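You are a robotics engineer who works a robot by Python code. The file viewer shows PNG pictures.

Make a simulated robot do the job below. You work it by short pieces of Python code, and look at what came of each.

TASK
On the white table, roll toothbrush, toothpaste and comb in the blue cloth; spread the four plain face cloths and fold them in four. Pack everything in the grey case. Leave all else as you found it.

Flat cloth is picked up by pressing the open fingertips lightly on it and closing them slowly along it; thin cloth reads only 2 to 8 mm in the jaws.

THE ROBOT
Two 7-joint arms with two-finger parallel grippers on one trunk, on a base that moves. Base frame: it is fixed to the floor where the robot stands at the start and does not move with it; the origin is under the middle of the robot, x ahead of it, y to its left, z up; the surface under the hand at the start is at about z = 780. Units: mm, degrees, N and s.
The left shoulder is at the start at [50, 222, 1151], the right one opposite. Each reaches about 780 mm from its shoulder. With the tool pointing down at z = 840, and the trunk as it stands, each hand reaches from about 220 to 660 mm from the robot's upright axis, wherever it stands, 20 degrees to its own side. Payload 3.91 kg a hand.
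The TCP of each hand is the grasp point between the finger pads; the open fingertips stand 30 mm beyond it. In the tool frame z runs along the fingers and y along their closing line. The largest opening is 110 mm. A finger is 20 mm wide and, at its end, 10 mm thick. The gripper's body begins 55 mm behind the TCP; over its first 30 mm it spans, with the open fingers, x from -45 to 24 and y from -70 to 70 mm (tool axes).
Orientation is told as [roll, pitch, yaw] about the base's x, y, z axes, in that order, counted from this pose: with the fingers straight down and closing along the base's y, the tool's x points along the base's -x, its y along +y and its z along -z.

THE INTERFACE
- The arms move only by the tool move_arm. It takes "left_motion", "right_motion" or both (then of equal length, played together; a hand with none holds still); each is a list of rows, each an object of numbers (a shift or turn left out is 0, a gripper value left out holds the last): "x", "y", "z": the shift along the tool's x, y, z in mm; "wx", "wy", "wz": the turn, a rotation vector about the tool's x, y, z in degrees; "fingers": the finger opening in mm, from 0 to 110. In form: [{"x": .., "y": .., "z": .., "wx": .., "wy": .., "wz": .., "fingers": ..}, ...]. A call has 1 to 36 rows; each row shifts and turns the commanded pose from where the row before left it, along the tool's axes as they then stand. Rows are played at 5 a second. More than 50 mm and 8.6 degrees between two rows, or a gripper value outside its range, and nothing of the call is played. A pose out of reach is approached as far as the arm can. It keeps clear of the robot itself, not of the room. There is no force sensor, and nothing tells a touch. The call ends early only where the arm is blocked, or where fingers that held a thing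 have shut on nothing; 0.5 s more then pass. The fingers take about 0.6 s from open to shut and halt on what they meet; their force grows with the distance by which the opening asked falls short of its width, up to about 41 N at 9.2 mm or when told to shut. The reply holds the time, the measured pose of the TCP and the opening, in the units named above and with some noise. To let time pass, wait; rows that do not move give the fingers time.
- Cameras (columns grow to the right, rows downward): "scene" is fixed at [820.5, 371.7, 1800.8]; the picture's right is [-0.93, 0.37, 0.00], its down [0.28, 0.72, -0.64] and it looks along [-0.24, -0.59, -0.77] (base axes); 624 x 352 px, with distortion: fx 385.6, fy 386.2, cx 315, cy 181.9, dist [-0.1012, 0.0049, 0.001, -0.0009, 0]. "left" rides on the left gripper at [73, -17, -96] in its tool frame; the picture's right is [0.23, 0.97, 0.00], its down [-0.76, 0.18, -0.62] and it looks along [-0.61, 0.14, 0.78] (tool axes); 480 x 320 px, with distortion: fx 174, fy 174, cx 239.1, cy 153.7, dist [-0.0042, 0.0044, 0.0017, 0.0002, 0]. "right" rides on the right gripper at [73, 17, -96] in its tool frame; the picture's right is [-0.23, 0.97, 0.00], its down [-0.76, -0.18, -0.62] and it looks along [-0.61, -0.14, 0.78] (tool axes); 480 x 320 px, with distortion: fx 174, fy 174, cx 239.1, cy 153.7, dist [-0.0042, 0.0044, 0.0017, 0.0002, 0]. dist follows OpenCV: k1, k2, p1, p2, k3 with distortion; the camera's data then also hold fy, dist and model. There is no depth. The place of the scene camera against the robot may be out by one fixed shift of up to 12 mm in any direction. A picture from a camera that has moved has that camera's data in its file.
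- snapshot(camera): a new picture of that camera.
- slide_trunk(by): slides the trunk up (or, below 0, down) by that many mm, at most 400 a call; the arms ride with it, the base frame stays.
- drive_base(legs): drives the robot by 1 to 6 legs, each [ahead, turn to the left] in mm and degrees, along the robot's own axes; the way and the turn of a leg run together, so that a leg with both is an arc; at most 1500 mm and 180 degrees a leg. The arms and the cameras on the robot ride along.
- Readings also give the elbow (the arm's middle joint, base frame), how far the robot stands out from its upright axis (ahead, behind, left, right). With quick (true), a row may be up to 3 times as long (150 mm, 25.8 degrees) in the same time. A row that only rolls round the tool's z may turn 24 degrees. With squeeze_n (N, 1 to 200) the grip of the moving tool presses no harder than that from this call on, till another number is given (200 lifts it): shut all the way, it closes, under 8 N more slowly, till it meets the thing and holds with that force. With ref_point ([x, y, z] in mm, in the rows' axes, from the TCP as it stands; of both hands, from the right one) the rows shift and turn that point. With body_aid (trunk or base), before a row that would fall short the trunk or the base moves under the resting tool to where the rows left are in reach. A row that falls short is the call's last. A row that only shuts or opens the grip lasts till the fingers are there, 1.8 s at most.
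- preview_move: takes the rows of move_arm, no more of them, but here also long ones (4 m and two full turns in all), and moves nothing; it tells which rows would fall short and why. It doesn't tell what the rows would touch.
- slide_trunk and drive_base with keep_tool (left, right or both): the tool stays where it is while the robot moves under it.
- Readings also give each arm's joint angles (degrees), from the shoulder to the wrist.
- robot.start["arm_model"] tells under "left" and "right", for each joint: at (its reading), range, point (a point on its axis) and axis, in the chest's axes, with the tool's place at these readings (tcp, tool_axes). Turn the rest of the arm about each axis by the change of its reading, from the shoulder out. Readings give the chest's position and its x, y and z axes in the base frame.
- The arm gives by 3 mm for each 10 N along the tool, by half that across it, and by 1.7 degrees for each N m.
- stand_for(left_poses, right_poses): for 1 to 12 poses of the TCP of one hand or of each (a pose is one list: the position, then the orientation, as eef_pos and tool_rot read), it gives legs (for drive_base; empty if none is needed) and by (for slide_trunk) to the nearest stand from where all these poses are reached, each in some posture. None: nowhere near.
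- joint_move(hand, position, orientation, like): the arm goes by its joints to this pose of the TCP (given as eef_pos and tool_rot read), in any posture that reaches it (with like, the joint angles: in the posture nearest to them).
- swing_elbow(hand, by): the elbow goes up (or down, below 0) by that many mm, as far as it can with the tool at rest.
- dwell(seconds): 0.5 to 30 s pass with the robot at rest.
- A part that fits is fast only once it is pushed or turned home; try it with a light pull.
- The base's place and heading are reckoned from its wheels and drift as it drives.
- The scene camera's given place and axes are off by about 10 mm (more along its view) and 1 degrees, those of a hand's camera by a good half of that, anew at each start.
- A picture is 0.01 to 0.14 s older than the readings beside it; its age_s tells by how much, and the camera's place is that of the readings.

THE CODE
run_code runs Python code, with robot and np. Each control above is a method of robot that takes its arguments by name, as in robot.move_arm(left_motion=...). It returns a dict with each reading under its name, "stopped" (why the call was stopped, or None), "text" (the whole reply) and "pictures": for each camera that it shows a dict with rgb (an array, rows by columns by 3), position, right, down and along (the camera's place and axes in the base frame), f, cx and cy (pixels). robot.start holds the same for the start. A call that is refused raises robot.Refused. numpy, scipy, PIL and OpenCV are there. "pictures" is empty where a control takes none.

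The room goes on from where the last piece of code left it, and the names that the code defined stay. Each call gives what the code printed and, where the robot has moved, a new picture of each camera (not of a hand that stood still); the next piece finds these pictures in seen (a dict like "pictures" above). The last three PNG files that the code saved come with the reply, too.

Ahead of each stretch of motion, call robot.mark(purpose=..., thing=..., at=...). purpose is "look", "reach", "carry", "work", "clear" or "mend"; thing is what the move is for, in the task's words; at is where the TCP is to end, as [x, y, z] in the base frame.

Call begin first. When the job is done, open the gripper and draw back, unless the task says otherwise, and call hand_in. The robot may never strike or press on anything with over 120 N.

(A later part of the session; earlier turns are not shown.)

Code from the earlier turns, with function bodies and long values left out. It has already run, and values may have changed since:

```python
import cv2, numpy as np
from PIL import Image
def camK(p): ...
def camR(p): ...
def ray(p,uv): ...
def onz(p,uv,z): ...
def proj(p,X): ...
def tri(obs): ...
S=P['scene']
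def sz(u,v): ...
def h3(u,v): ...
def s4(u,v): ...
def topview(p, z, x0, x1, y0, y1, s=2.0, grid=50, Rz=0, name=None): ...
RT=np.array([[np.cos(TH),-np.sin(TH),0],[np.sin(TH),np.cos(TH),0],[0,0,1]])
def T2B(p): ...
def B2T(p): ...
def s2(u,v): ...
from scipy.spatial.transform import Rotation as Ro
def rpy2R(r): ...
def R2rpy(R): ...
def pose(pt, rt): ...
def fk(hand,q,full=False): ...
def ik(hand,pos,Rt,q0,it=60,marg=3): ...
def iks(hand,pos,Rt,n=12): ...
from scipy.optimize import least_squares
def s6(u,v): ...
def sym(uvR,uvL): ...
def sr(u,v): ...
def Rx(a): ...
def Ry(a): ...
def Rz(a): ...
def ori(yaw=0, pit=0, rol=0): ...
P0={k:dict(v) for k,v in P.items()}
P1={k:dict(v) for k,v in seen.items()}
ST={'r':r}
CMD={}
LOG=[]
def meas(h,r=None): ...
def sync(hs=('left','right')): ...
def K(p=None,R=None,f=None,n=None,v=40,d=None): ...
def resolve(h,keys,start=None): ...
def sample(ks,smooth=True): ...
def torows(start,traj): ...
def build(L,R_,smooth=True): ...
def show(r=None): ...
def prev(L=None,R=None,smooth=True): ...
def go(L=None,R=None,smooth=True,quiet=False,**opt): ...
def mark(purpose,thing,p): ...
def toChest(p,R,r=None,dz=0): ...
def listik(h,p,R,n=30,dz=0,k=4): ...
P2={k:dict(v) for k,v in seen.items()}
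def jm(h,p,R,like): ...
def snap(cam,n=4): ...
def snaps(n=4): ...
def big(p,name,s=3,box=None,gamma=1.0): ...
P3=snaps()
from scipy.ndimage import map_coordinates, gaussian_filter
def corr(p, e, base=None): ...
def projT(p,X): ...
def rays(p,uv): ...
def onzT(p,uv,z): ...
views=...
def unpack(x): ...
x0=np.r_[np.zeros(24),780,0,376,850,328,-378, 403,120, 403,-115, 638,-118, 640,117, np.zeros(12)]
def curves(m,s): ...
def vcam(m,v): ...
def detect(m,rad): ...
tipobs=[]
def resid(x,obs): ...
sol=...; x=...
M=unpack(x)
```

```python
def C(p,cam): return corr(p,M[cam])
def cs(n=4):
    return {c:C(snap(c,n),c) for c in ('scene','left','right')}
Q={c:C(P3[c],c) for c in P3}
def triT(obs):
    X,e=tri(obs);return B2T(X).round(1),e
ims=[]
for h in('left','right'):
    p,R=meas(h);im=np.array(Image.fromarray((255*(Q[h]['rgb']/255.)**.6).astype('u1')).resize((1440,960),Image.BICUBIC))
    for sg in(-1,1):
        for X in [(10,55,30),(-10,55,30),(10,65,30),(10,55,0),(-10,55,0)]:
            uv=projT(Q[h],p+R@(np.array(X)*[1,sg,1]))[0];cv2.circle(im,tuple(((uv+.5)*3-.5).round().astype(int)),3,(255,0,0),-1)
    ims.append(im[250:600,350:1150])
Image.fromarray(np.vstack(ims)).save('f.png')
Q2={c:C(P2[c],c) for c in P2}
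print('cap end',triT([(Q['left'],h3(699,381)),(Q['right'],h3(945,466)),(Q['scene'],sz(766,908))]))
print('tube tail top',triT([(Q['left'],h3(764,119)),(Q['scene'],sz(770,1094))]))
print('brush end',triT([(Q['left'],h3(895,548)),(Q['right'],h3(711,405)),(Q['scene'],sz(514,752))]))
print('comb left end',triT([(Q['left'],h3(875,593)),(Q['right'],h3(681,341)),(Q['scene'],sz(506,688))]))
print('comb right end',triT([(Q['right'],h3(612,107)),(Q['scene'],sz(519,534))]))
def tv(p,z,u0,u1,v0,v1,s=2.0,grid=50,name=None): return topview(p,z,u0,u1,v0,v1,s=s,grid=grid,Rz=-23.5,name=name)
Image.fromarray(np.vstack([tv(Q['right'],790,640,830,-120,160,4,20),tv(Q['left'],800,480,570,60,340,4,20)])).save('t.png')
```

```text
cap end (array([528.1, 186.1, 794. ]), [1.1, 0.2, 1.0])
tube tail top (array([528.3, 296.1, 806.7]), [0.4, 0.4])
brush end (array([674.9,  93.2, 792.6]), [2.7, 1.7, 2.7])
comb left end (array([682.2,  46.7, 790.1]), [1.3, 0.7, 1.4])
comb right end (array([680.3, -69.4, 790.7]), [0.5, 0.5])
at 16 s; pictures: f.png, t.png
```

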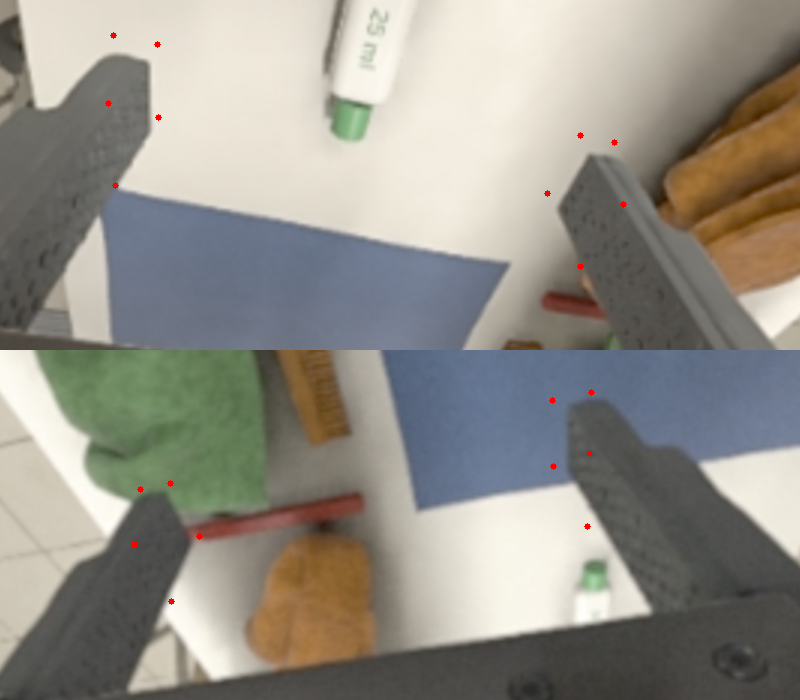

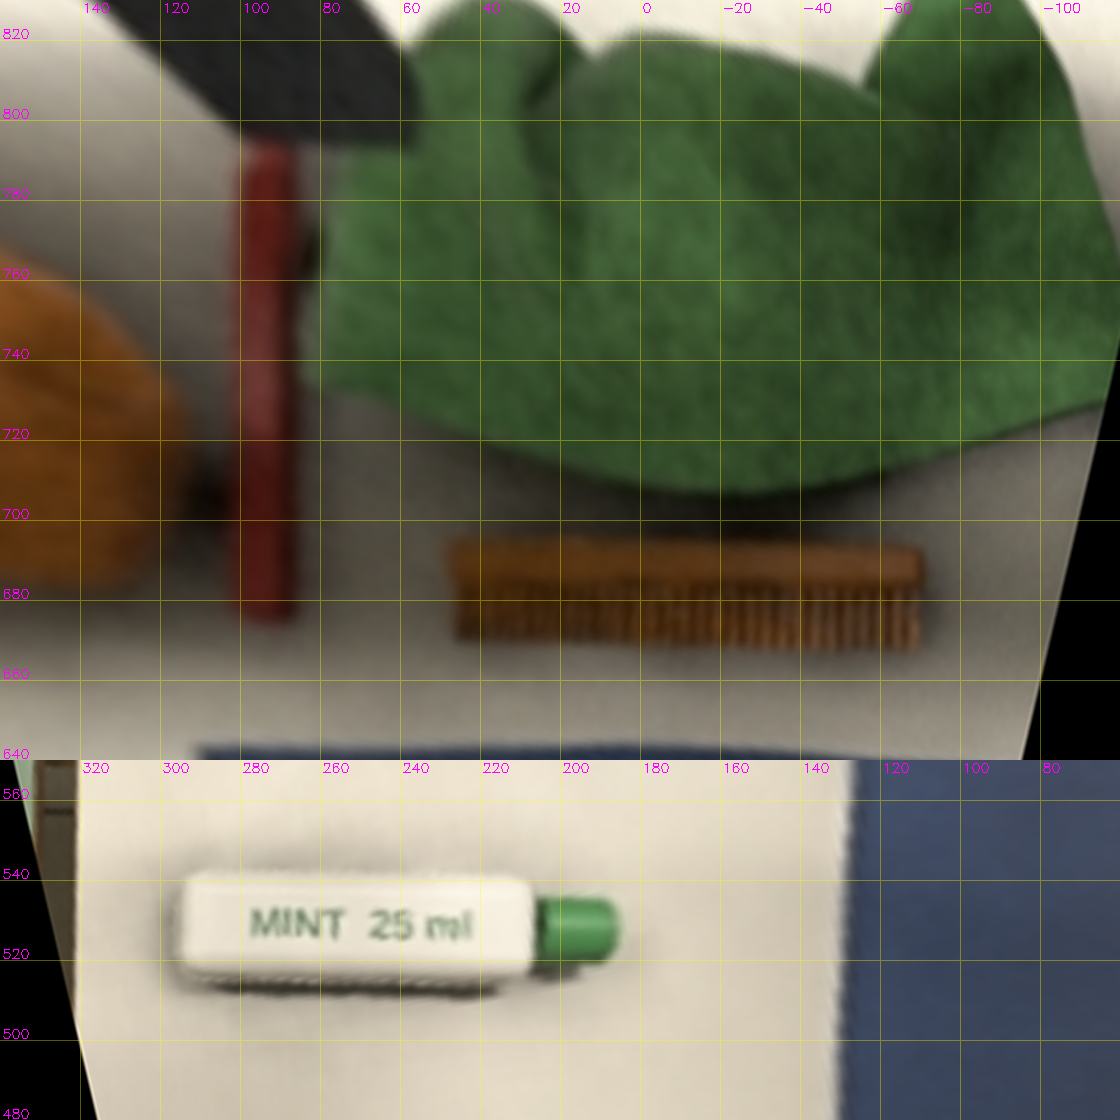

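```python
HP={h:meas(h) for h in('left','right')}
fobs={'left':[(1,-1,(500,312)),(-1,-1,(500,383)),(1,1,(942,405)),(-1,1,(909,458))],
      'right':[(1,1,(919,306)),(-1,1,(919,372)),(1,-1,(517,394)),(-1,-1,(542,440))]}
sobs={'left':[(236,661),(513,689),(1048,748),(1226,768)],'right':[(307,667),(453,648),(881,590),(1089,561)]}
def resid2(y,obs):
    x=y[:50];w,tz,xs,zs,y1,y2,yh=y[50:];m=unpack(x);rs=[resid(x,obs)]
    for h in HP:
        c=corr(P3[h],m[h]);p,R=HP[h]
        for a,b,uv in fobs[h]: rs.append((projT(c,p+R@[a*w,b*yh,tz])[0]-h3(*uv))/.4)
        for yy,uv in zip((-y2,-y1,y1,y2),sobs[h]): rs.append((projT(c,p+R@[xs,yy,zs])[0]-h3(*uv))/.5)
    rs.append([(w-10)/2,(tz-30)/.7,(yh-55.1)/.3])
    return np.concatenate(rs)
y=np.r_[x,10,30,20,-60,25,50,55.1]
for rad in (3,2):
    obs=detect(unpack(y[:50]),rad);sol=least_squares(resid2,y,args=(obs,),loss='soft_l1',max_nfev=30);y=sol.x
    print(rad,len(obs),np.median(abs(sol.fun[:len(obs)])).round(2))
M=unpack(y[:50])
for k,v in M.items():print(k,np.round(v,2))
print(y[50:].round(1),sol.fun[-35:].round(1))
print(np.sqrt(np.diag(np.linalg.inv(sol.jac.T@sol.jac)))[:30].round(2))
Q={c:C(P3[c],c) for c in P3}
print('cap end',triT([(Q['left'],h3(699,381)),(Q['right'],h3(945,466)),(Q['scene'],sz(766,908))]))
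print('tube tail top',triT([(Q['left'],h3(764,119)),(Q['scene'],sz(770,1094))]))
print('brush end',triT([(Q['left'],h3(895,548)),(Q['right'],h3(711,405)),(Q['scene'],sz(514,752))]))
print('comb left end',triT([(Q['left'],h3(875,593)),(Q['right'],h3(681,341)),(Q['scene'],sz(506,688))]))
print('comb right end',triT([(Q['right'],h3(612,107)),(Q['scene'],sz(519,534))]))
Image.fromarray(np.vstack([tv(Q['right'],787,640,830,-120,160,4,20),tv(Q['left'],797,480,570,60,340,4,20)])).save('t.png')
```

```text
3 1093 0.17
2 1091 0.18
scene [-0.33 -0.54 -0.17 -4.13 -6.08 14.06]
left [-0.42  0.39  0.16 -2.59 -3.07  9.64]
right [-0.33 -0.26 -0.11  1.91  2.07 -3.16]
base [[-1.68  1.09 -0.68]
 [-0.11  0.24 -0.15]]
zt 778.39
ang -0.68
rect [ 377.72  852.77  329.33 -379.69]
bc [[ 404.51  120.87]
 [ 398.72 -117.26]
 [ 638.81 -122.68]
 [ 644.07  115.28]]
bb [[ 3.1  -0.19  0.8 ]
 [-1.66  0.64  0.61]
 [-1.95 -0.03  0.98]
 [ 1.41  0.71  0.49]]
[  9.3  29.   23.5 -64.3  25.3  45.9  56. ] [-1.5 -0.1  0.1 -1.7 -1.2  0.2 -0.6  1.1  0.2 -0.3 -0.1  0.4  0.5 -0.3
 -0.1 -0.1 -1.   0.9 -1.4 -1.2 -2.3 -1.6  0.3  2.6 -0.2  0.8  0.6 -0.1
 -0.1 -0.4  0.1  0.3 -0.3 -1.4  2.9]
[0.22 0.22 0.18 4.92 4.67 2.3  0.06 0.05 0.06 0.23 0.89 1.3  0.07 0.06
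 0.08 0.26 0.88 1.36 0.58 1.02 0.11 0.6  1.28 0.14 1.41 0.09 0.42 0.56
 1.01 1.37]
cap end (array([528. , 187.1, 789.1]), [1.1, 0.1, 1.2])
tube tail top (array([527.7, 296.9, 801.5]), [0.7, 0.7])
brush end (array([675.2,  94.5, 787.8]), [2.9, 2.0, 2.8])
comb left end (array([682.6,  47.9, 785.4]), [1.4, 0.9, 1.5])
comb right end (array([681.1, -67.8, 786.5]), [0.4, 0.4])
at 16 s; pictures: t.png
```

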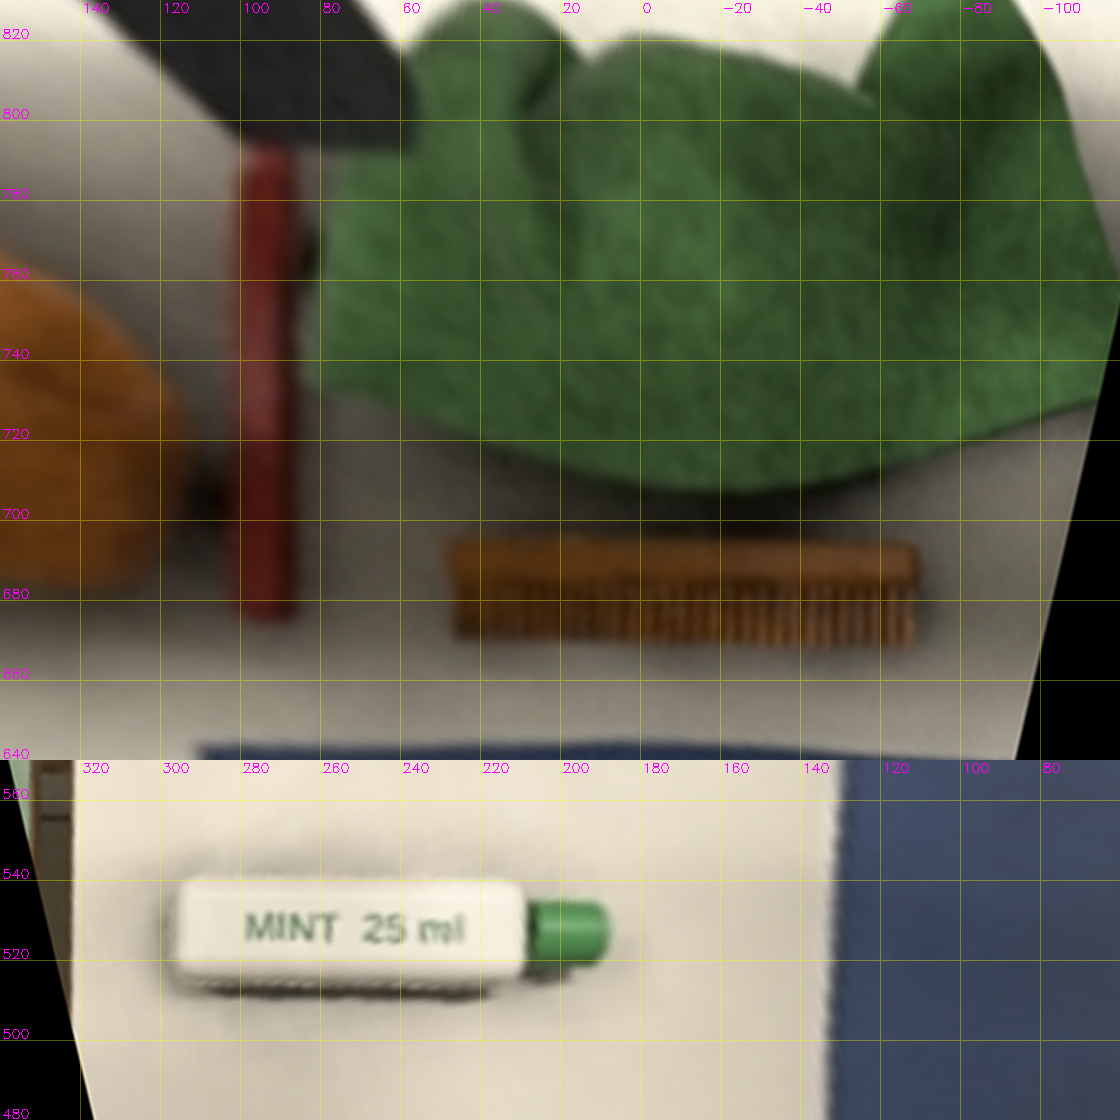

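```python
Lk=[K([527.5,249,860],ori(-90.5),46,n=3),K([527.5,249,815],n=4)]
Rk=[K([681,-14,880],ori(89.5,0,10),37,n=3),K([681.5,-15,811.5],n=4)]
prev(Lk,Rk)
```

```text
rows 7 max step 33.2
every row is in reach
at 16 s; pictures: scene
```

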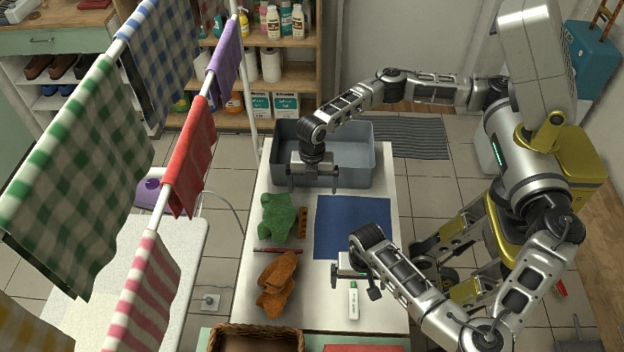

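```python
mark('reach','comb and toothpaste',[681.5,-15,811.5])
r=go(Lk,Rk)
```

```text
left [527.5 249.1 814.5] err [ 0.   0.1 -0.5] [-0.2 -0.2  0. ] gap 46.1 q [77.9, 49.0, -102.1, 100.7, 77.6, -70.6, -35.4]
right [681.4 -15.  811.9] err [-0.1 -0.   0.4] [-0.2  0.2  0.1] gap 37.4 q [73.5, -0.4, -87.6, 30.3, 88.3, -72.3, -61.0]
t 18.4 chest [  98.3   28.4 1151.2] stopped None
at 18 s; pictures: scene, right, left
```

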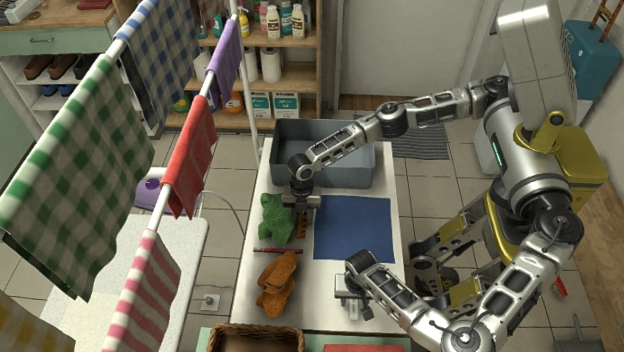

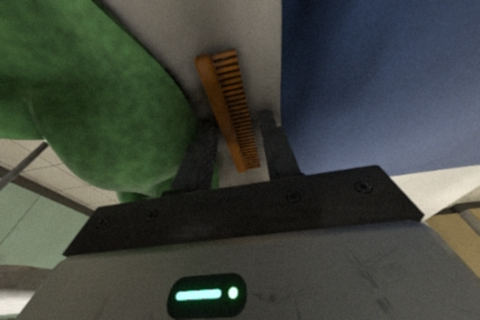

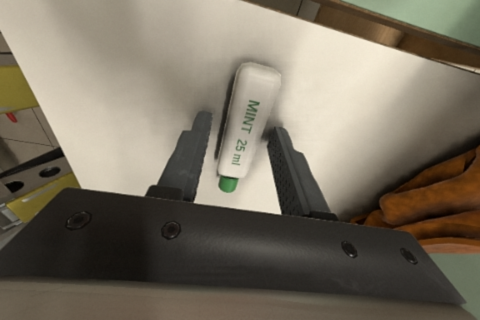

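```python
r=go([K(f=0,n=1)],[K(f=0,n=1)],squeeze_n=12)
Q4={c:C(r['pictures'][c],c) for c in r['pictures']}
big(Q4['right'],'r.png',4,(140,20,340,200),gamma=.6)
```

```text
left [527.6 249.  814.4] err [ 0.1  0.  -0.6] [-0.1 -0.2  0. ] gap 27.4 q [77.9, 49.0, -102.1, 100.8, 77.5, -70.6, -35.4]
right [681.4 -15.7 811.7] err [-0.1 -0.7  0.2] [0.  0.1 0.1] gap 25.2 q [73.4, 0.0, -87.5, 30.8, 88.3, -72.2, -60.8]
t 20.1 chest [  98.5   28.3 1151.1] stopped None
Traceback (most recent call last):
  File "code20", line 4, in <module>
    big(Q4['right'],'r.png',4,(140,20,340,200),gamma=.6)
        ~~^^^^^^^^^
KeyError: 'right'
at 20 s; pictures: scene, right, left
```

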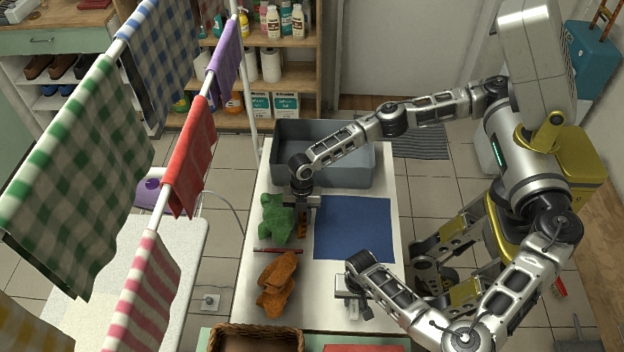

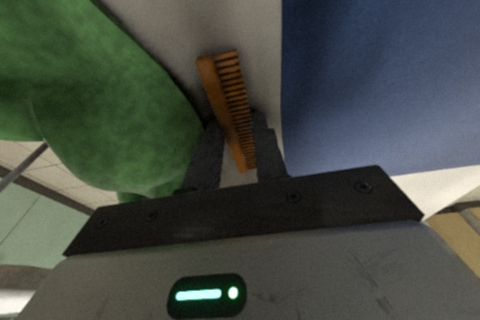

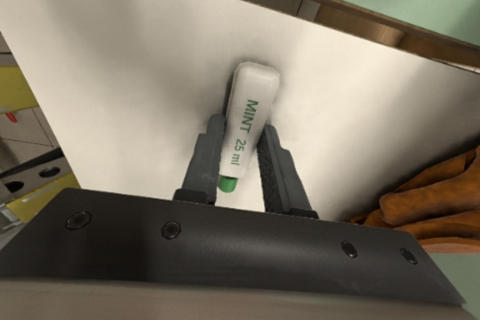

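```python
mark('carry','comb',[519,-6,815])
Rk=[K(d=[-4,0,22],n=2),K([545,-7,845],ori(88.7,0,10),n=4),K([519,-6,826],n=2),K([519,-6,815],n=2)]
Lk=[K(d=[0,0,30],n=3),K([520,190,865],ori(-91.3),n=6)]
r=go(Lk,Rk)
```

```text
t: 21.5
left_eef_pos: [582.4, 16.6, 849.6]
left_tool_rot: [0.2, -0.2, -114.1]
left_finger_gap: 27.4
left_joint angles: [81.3, 50.5, -99.9, 103.9, 80.3, -75.0, -35.0]
left_elbow: [510.0, 286.0, 1116.0]
right_eef_pos: [568.0, -260.6, 841.6]
right_tool_rot: [0.0, -9.8, 65.4]
right_finger_gap: 13.3
right_joint angles: [76.3, 14.7, -91.0, 65.2, 86.0, -72.7, -39.3]
right_elbow: [294.0, -404.0, 1080.0]
left joints allow a turn about the tool's z of: [130.0, -210.0]
right joints allow a turn about the tool's z of: [210.0, -130.0]
trunk travel left (down, up): [-392.0, 90.0]
robot x, y, heading: [99.2, -14.4, -24.0]
stands out: [580.0, 290.0, 500.0, 340.0]
chest position: [101.6, -13.3, 1150.4]
chest axes: [[0.9139, -0.406, 0.0001], [0.406, 0.9139, 0.0001], [-0.0001, -0.0001, 1.0]]
stopped in row 4 (right hand): the held thing left the tool; the commanded pose is now the measured one
left [527.5 247.5 849.6] err [  7.5  57.5 -15.4] [-0.2 -0.2  0.7] gap 27.4 q [81.3, 50.5, -99.9, 103.9, 80.3, -75.0, -35.0]
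right [624.8 -12.5 841.6] err [105.8  -6.5  26.6] [-0.2 -0.2  0.2] gap 13.3 q [76.3, 14.7, -91.0, 65.2, 86.0, -72.7, -39.3]
t 21.5 chest [  98.5   28.3 1150.4] stopped stopped in row 4 (right hand): the held thing left the tool; the commanded pose is now the measured one
at 22 s; pictures: scene, right, left
```

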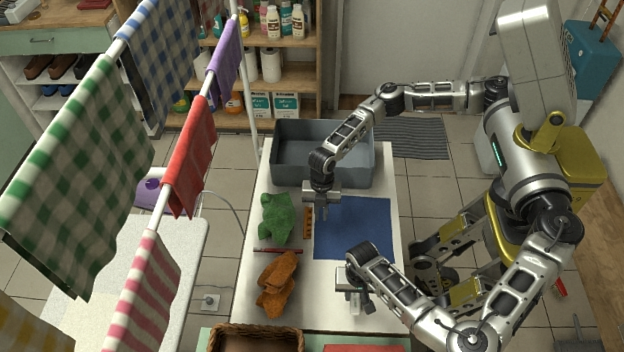

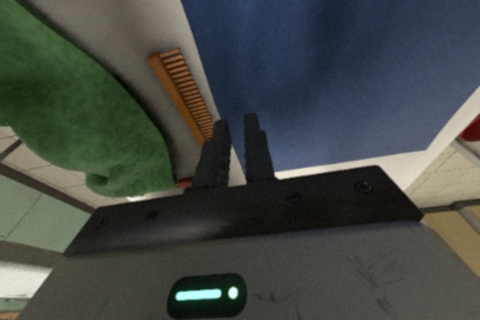

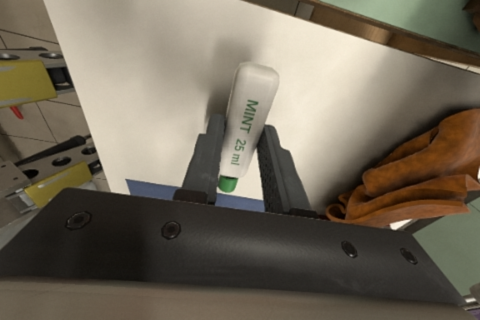

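```python
Q=cs(4)
big(Q['right'],'r.png',5,(120,20,320,200),gamma=.6)
Image.fromarray(np.vstack([tv(Q['right'],786,610,730,-120,160,4,20),tv(Q['scene'],786,610,730,-120,160,4,20)])).save('t.png')
```

```text
at 22 s; pictures: r.png, t.png
```

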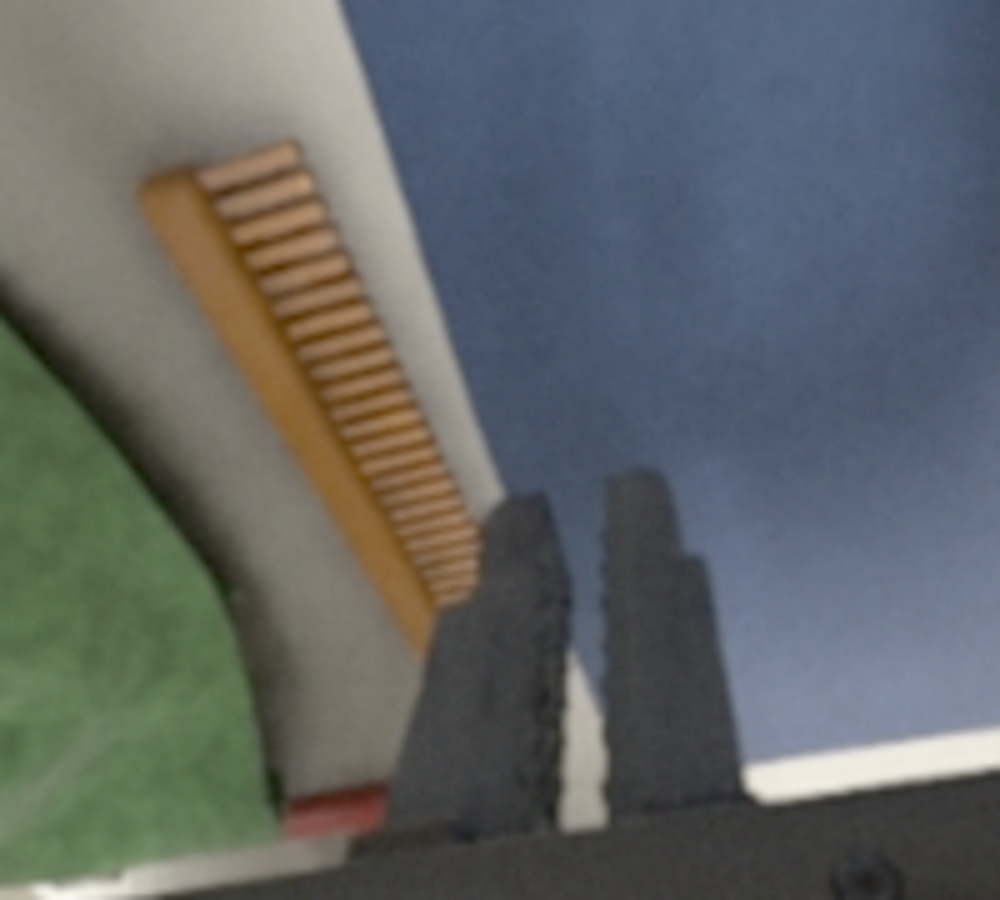

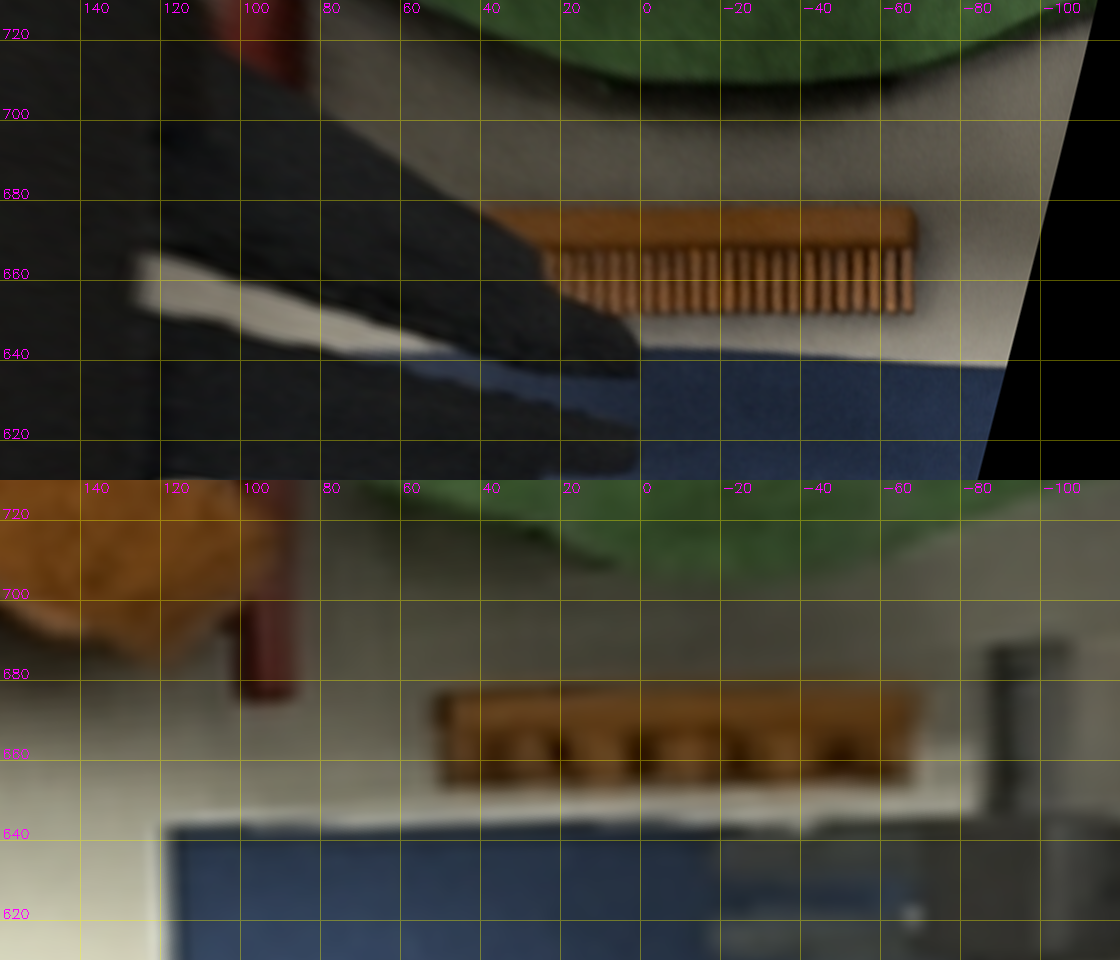

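```python
mark('mend','comb',[666,-18,809.5])
r=go(R=[K([662,-18,834],ori(90,0,0),34,n=3),K([666,-18,820],n=2),K([666,-18,809.5],n=3)])
```

```text
left [527.3 247.5 849.6] err [-0.2  0.   0. ] [-0.  -0.   0.1] gap 27.4 q [81.2, 50.5, -99.9, 103.9, 80.3, -75.0, -35.0]
right [665.9 -18.  811.1] err [-0.1  0.   1.6] [-0.1  0.1 -0. ] gap 33.8 q [75.0, -0.7, -93.3, 36.3, 83.5, -76.2, -52.3]
t 23.8 chest [  98.3   28.3 1150.5] stopped None
at 24 s; pictures: scene, right
```

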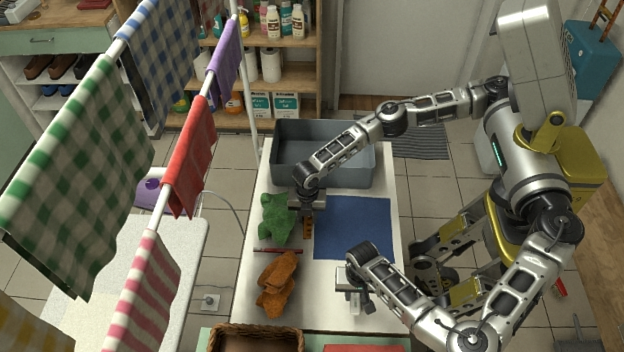

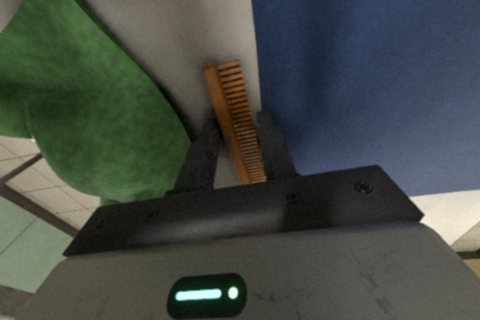

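```python
r=go(R=[K(d=[0,0,1],n=1),K(f=0,n=1)],squeeze_n=20,smooth=False)
mark('carry','comb',[519,-10,815])
r=go(R=[K(d=[0,0,3],n=1),K(d=[-3,0,12],n=3)])
big(C(snap('right'),'right'),'r.png',5,(140,20,340,200),gamma=.6)
```

```text
left [527.2 247.4 849.6] err [-0.3 -0.   0. ] [ 0.1 -0.   0.1] gap 27.4 q [81.2, 50.5, -99.9, 103.9, 80.3, -75.0, -35.0]
right [665.9 -17.5 811.1] err [-0.1  0.5  0.6] [ 0.  -0.1  0.2] gap 25.2 q [75.0, -0.6, -93.3, 36.6, 83.3, -76.1, -52.2]
t 24.7 chest [  98.2   28.3 1150.4] stopped None
left [527.5 247.5 849.5] err [ 0.   0.  -0.1] [-0.  -0.   0.1] gap 27.4 q [81.2, 50.5, -99.9, 103.9, 80.3, -75.1, -35.0]
right [663.4 -18.5 825.6] err [ 0.4 -0.5  0.1] [-0.1 -0.2  0.1] gap 25.2 q [76.4, 1.8, -92.9, 41.7, 83.1, -77.5, -49.5]
t 25.8 chest [  98.5   28.3 1150.4] stopped None
at 26 s; pictures: scene, right, r.png
```

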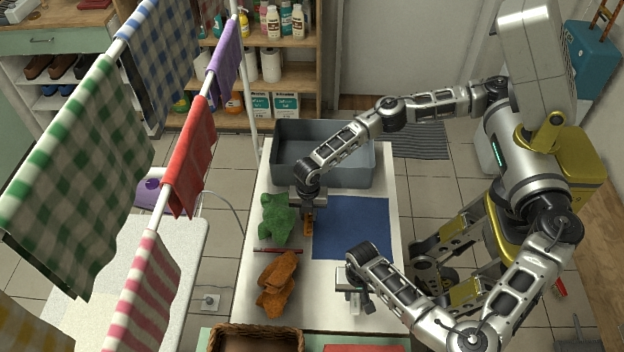

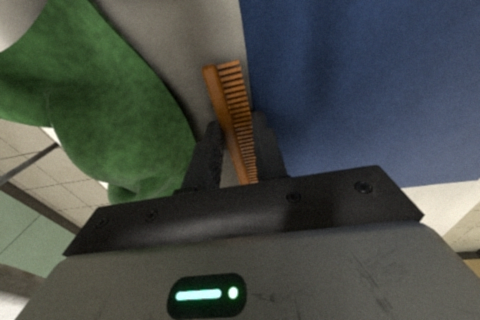

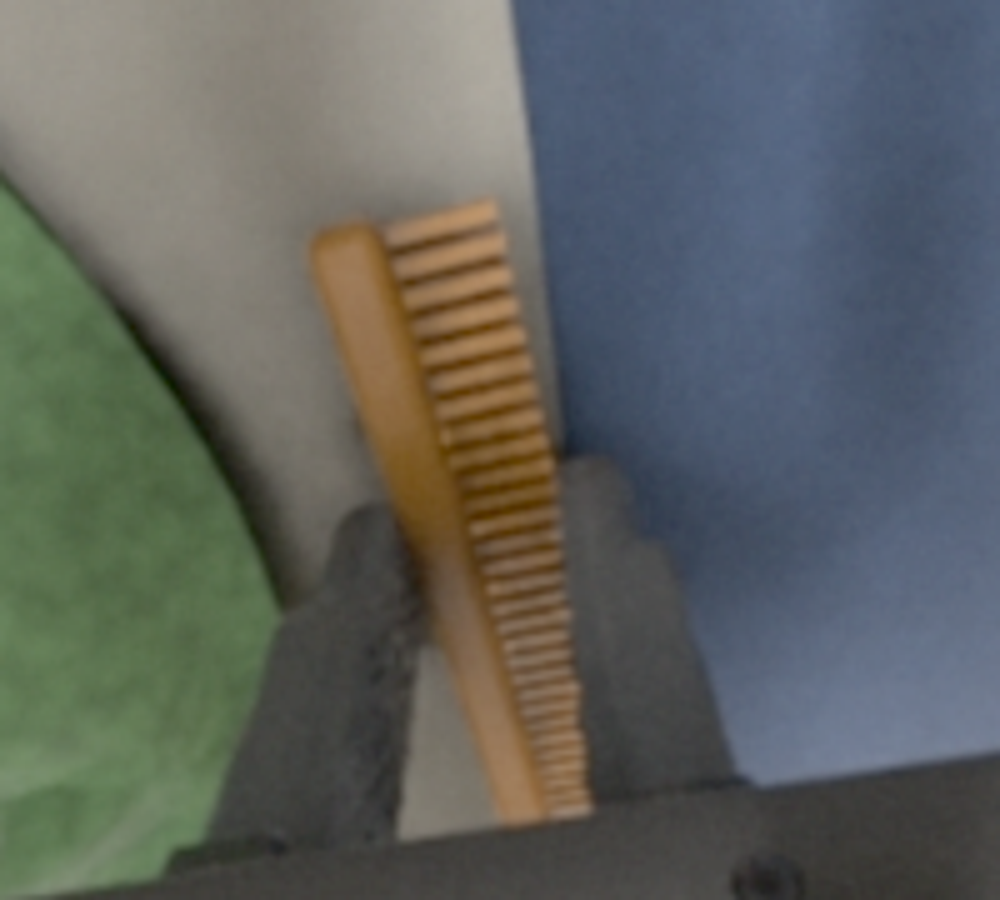

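```python
Q=cs(3)
Image.fromarray(np.vstack([tv(Q['right'],783,560,700,-140,160,3,20),tv(Q['scene'],783,560,700,-140,160,3,20)])).save('t.png')
```

```text
at 26 s; pictures: t.png
```

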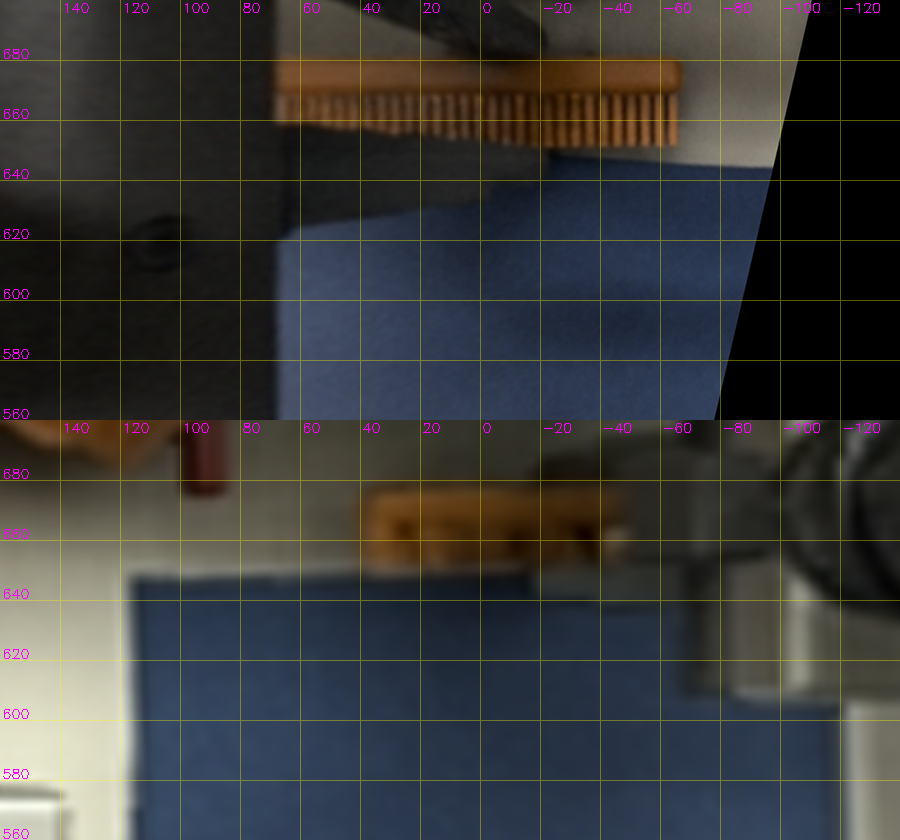

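```python
Rk=[K([640,-17,830],n=2),K([540,-10,829],ori(89),n=4),K([523,-9.5,821],n=2),K([523,-9.5,813.5],n=2)]
Lk=[K([523,190,865],ori(-91.3),n=10)]
r=go(Lk,Rk)
```

```text
left [523.1 189.5 864.8] err [ 0.1 -0.5 -0.2] [-0.1 -0.2  0.3] gap 27.4 q [82.1, 42.5, -98.3, 104.8, 80.6, -78.2, -26.9]
right [522.9  -9.1 814.7] err [-0.1  0.4  1.2] [ 0.3 -0.2  0.1] gap 25.2 q [75.4, 18.6, -98.8, 89.8, 75.7, -76.5, -15.5]
t 28.2 chest [  98.4   28.3 1150.7] stopped None
at 28 s; pictures: scene, right, left
```

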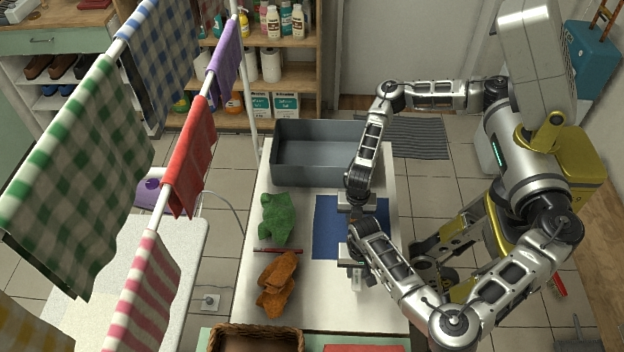

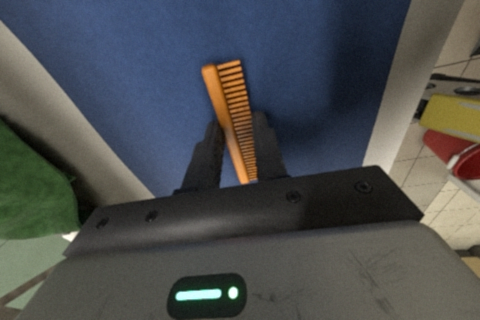

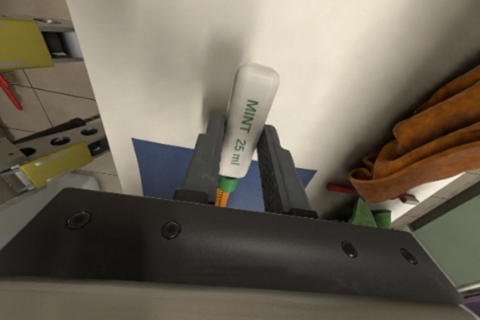

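```python
mark('clear','comb',[450,-135,890])
r=go(R=[K(d=[0,0,1.5],n=1),K(f=35,n=1)],smooth=False,quiet=True)
mark('carry','toothpaste',[523,7,824.5])
Rk=[K(d=[0,0,30],n=2),K([480,-95,885],n=3),K([440,-140,885],f=45,n=2)]
Lk=[K([523,170,864],n=3),K([523,30,850],ori(-91),n=4),K([523,7,834],n=2),K([523,7,824.5],n=2)]
r=go(Lk,Rk)
```

```text
left [523.1   6.5 824. ] err [ 0.1 -0.5 -0.5] [-0.  -0.1 -0. ] gap 27.4 q [76.8, 9.0, -99.0, 82.9, 78.1, -77.6, -14.4]
right [ 440.  -140.   885.1] err [ 0.  -0.   0.1] [0.  0.2 0.1] gap 44.6 q [82.8, 49.8, -98.0, 124.5, 78.6, -81.6, -13.6]
t 31.6 chest [  98.5   28.3 1150.2] stopped None
at 32 s; pictures: scene, right, left
```

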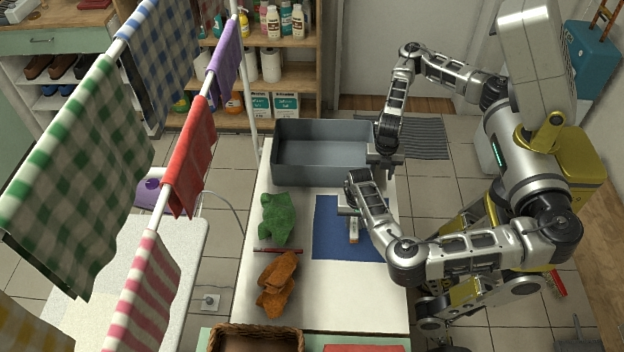

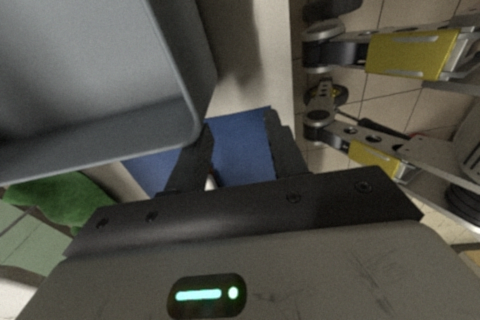

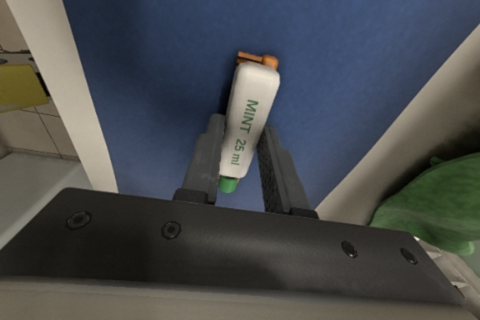

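```python
Q=cs(3)
a=P3['scene']['rgb'][110:200,260:400];b=Q['scene']['rgb'][110:200,260:400];a0=P0['scene']['rgb'][110:200,260:400]
big(np.vstack([a0,b]),'s.png',6)
big(Q['right'],'r.png',3,gamma=.8)
S0=C(P0['scene'],'scene');R2=C(P2['right'],'right');L2=C(P2['left'],'left')
Image.fromarray(np.vstack([np.hstack([tv(c,z,420,820,-400,-110,1.4,50) for c in (S0,R2,Q['right'])]) for z in (890,900)])).save('t.png')
```

```text
at 32 s; pictures: s.png, r.png, t.png
```

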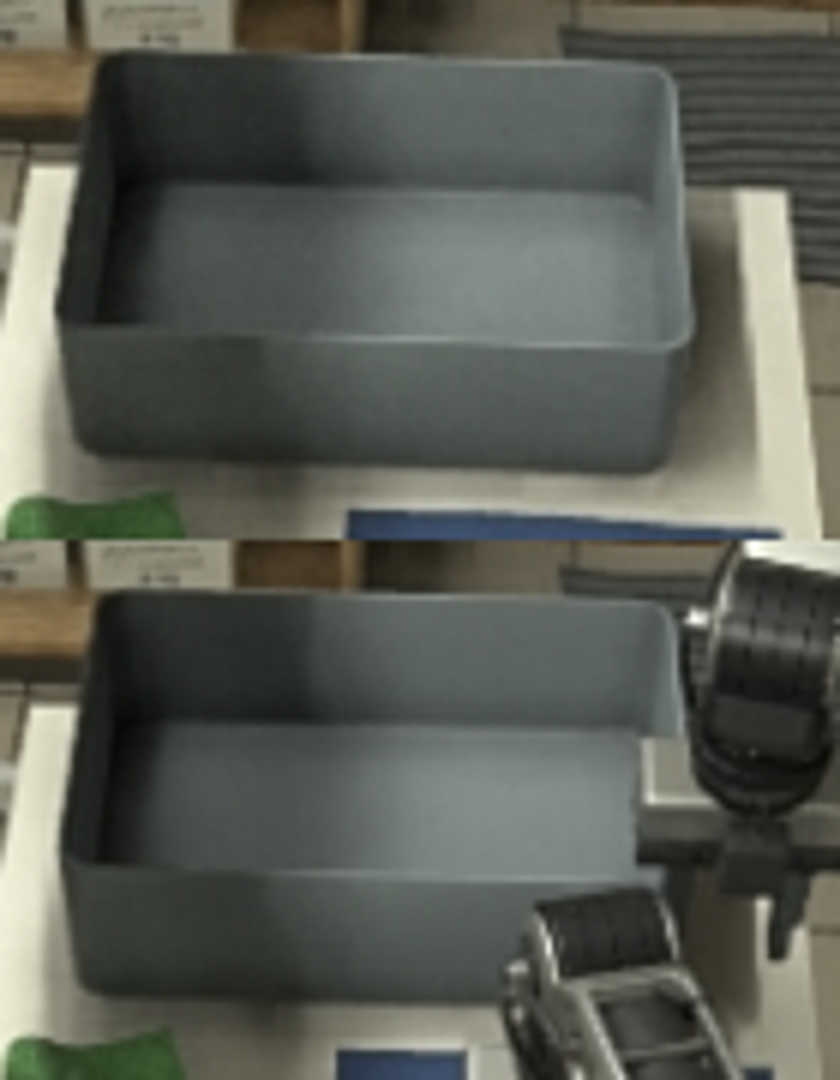

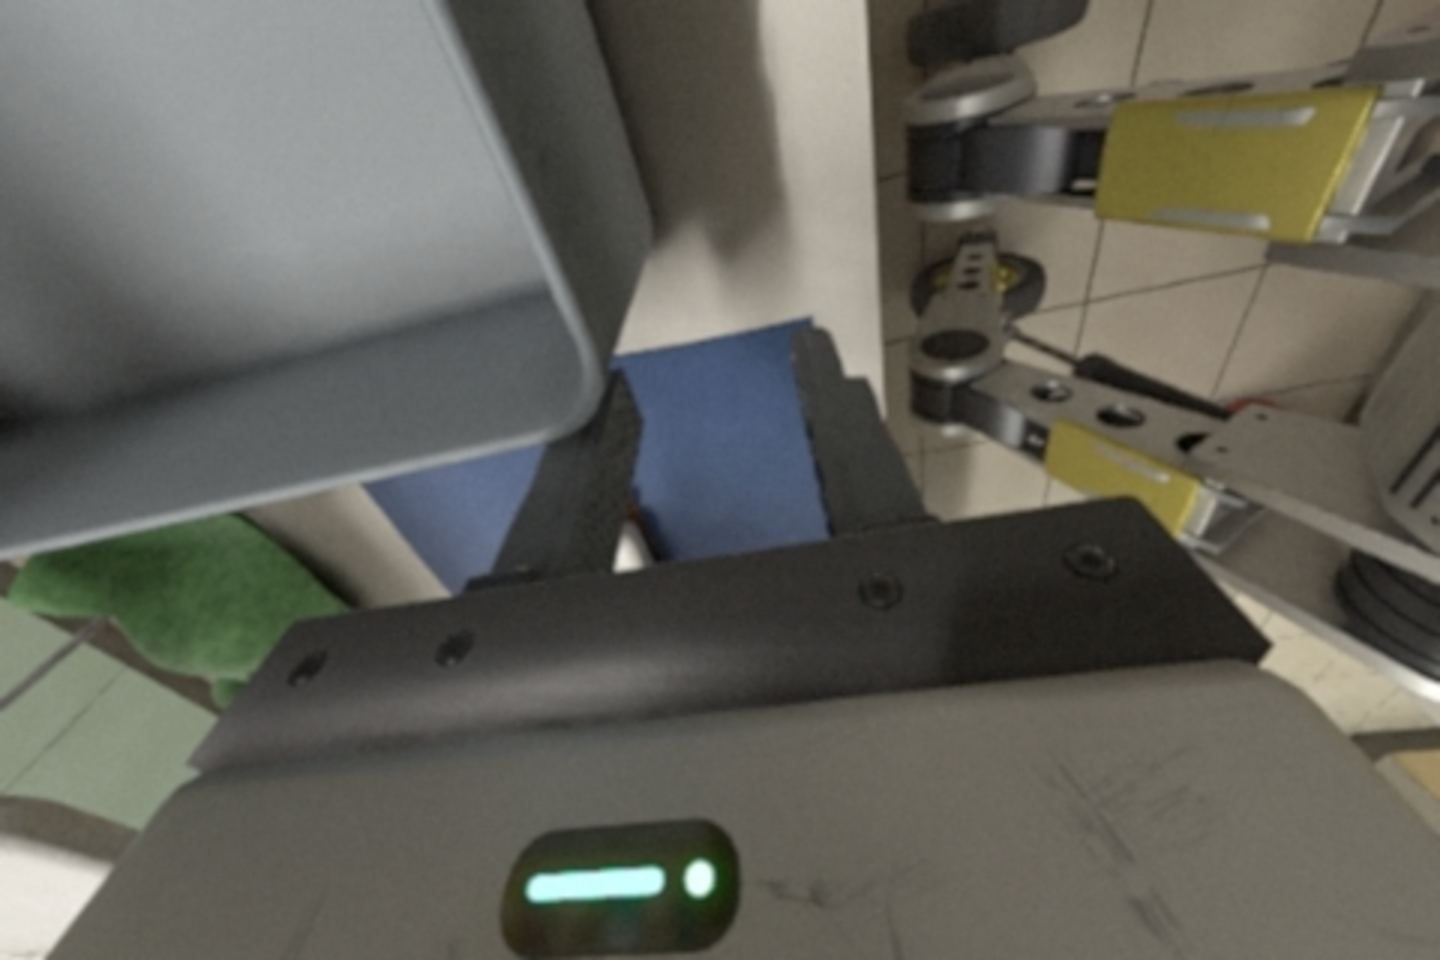

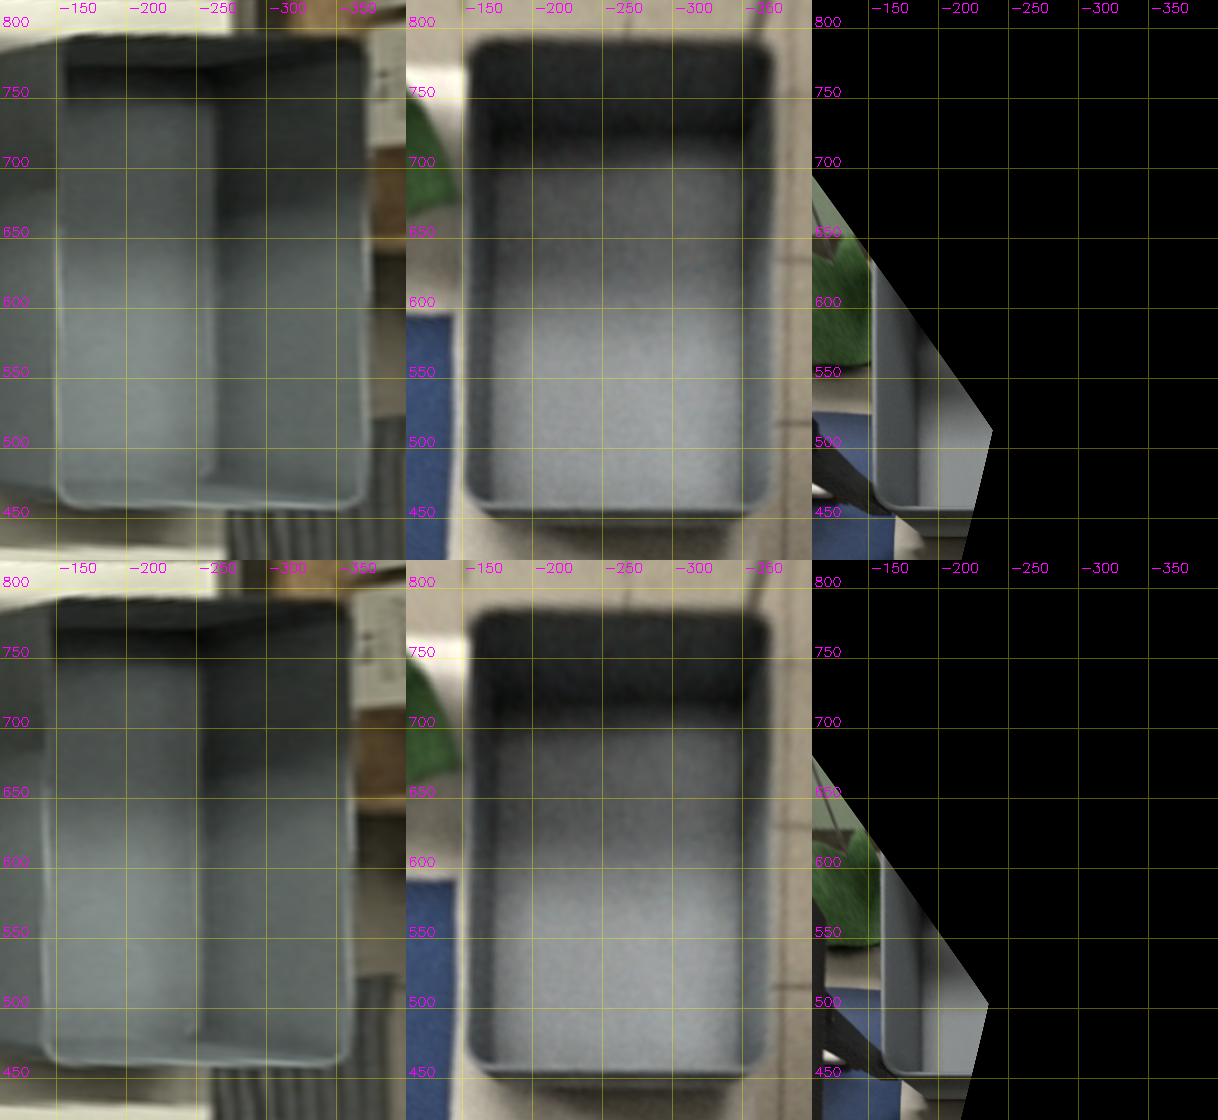

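```python
def boxpts(x,y,z,s=12):
    g=[np.linspace(a,b,max(2,int(np.ceil((b-a)/s))+1)) for a,b in (x,y,z)]
    X=np.stack(np.meshgrid(*g),-1).reshape(-1,3)
    on=np.zeros(len(X),bool)
    for i,(a,b) in enumerate((x,y,z)): on|=np.isclose(X[:,i],a)|np.isclose(X[:,i],b)
    return X[on]
def handpts(h,f):
    f=max(f,3)/2;cy=-17 if h=='left' else 17;yb=max(57,f+15)
    fing=np.vstack([boxpts((-10,10),(f,f+10),(5,30)),boxpts((-10,10),(-f-10,-f),(5,30)),boxpts((-10,10),(f,f+15),(-55,5)),boxpts((-10,10),(-f-15,-f),(-55,5))])
    body=np.vstack([boxpts((-20,24),(-yb,yb),(-85,-55)),boxpts((-45,-20),(-20,20),(-85,-55)),boxpts((-30,30),(-57,57),(-115,-85)),boxpts((-40,40),(-40,40),(-230,-115),20),
        boxpts((60,95),(cy-17,cy+17),(-122,-84)),boxpts((30,80),(cy-8,cy+8),(-140,-110))])
    return fing,body
CASE=dict(u=(455,793),v=(-372,-152),z=889);ZT=779.5
def casedist(X):
    cu,cv=np.mean(CASE['u']),np.mean(CASE['v']);hu,hv=np.ptp(CASE['u'])/2,np.ptp(CASE['v'])/2;rr=20
    q=np.abs(X[:,:2]-[cu,cv])-[hu-rr,hv-rr];sd=np.linalg.norm(np.maximum(q,0),axis=1)+np.minimum(q.max(1),0)-rr
    return np.hypot(np.maximum(np.abs(sd+2)-2,0),np.maximum(X[:,2]-CASE['z'],0))
from scipy.spatial import cKDTree
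def clear(L=None,R=None,smooth=True):
    tr,n=build(L,R,smooth);res={}
    for i in range(n):
        W={}
        for h in('left','right'):
            p,Rm,f=tr[h][i] if h in tr else CMD[h]
            f=f if f>0 else min(ST['r'][h+'_finger_gap'],30)
            fg,bd=handpts(h,f);fg=p+fg@Rm.T;bd=p+bd@Rm.T;W[h]=np.vstack([fg,bd])
            if h in tr:
                ont=bd[bd[:,0]>372]
                for k,v in ((h+' case',casedist(W[h]).min()),(h+' tip-table',fg[:,2].min()-ZT),(h+' body-table',ont[:,2].min()-ZT if len(ont) else 999)):
                    if k not in res or v<res[k][0]: res[k]=(round(float(v),1),i+1)
        v=cKDTree(W['left']).query(W['right'])[0].min()
        if 'hands' not in res or v<res['hands'][0]: res['hands']=(round(float(v),1),i+1)
    print(n,res)
mark('clear','toothpaste',[523,7,860])
go(L=[K(d=[0,0,-1],n=1),K(f=38,n=1)],smooth=False,quiet=True)
mark('reach','toothbrush',[695,93,875])
Lk=[K(d=[0,0,35],n=2),K([600,55,890],ori(-45,-8),n=6),K([695,93,875],ori(0,-15),24,n=6)]
Rk=[K([425,-90,885],n=4)]
clear(Lk,Rk)
r=go(Lk,Rk)
Q=cs(3);big(Q['left'],'l.png',3,gamma=.8)
```

```text
14 {'left case': (114.1, 1), 'left tip-table': (34.4, 1), 'left body-table': (119.4, 1), 'right case': (13.9, 1), 'right tip-table': (75.5, 1), 'right body-table': (160.5, 1), 'hands': (33.3, 4)}
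left [695.2  93.2 874.5] err [ 0.2  0.2 -0.5] [-0.1 -0.1  0.1] gap 23.4 q [79.2, 12.5, -89.4, 59.8, 70.1, -73.3, 50.6]
right [425.1 -90.2 885.1] err [ 0.1 -0.2  0.1] [0.  0.2 0.1] gap 44.6 q [81.6, 40.2, -97.2, 124.7, 77.7, -83.4, -3.9]
t 35.8 chest [  98.5   28.3 1150.1] stopped None
at 36 s; pictures: scene, right, left, l.png
```

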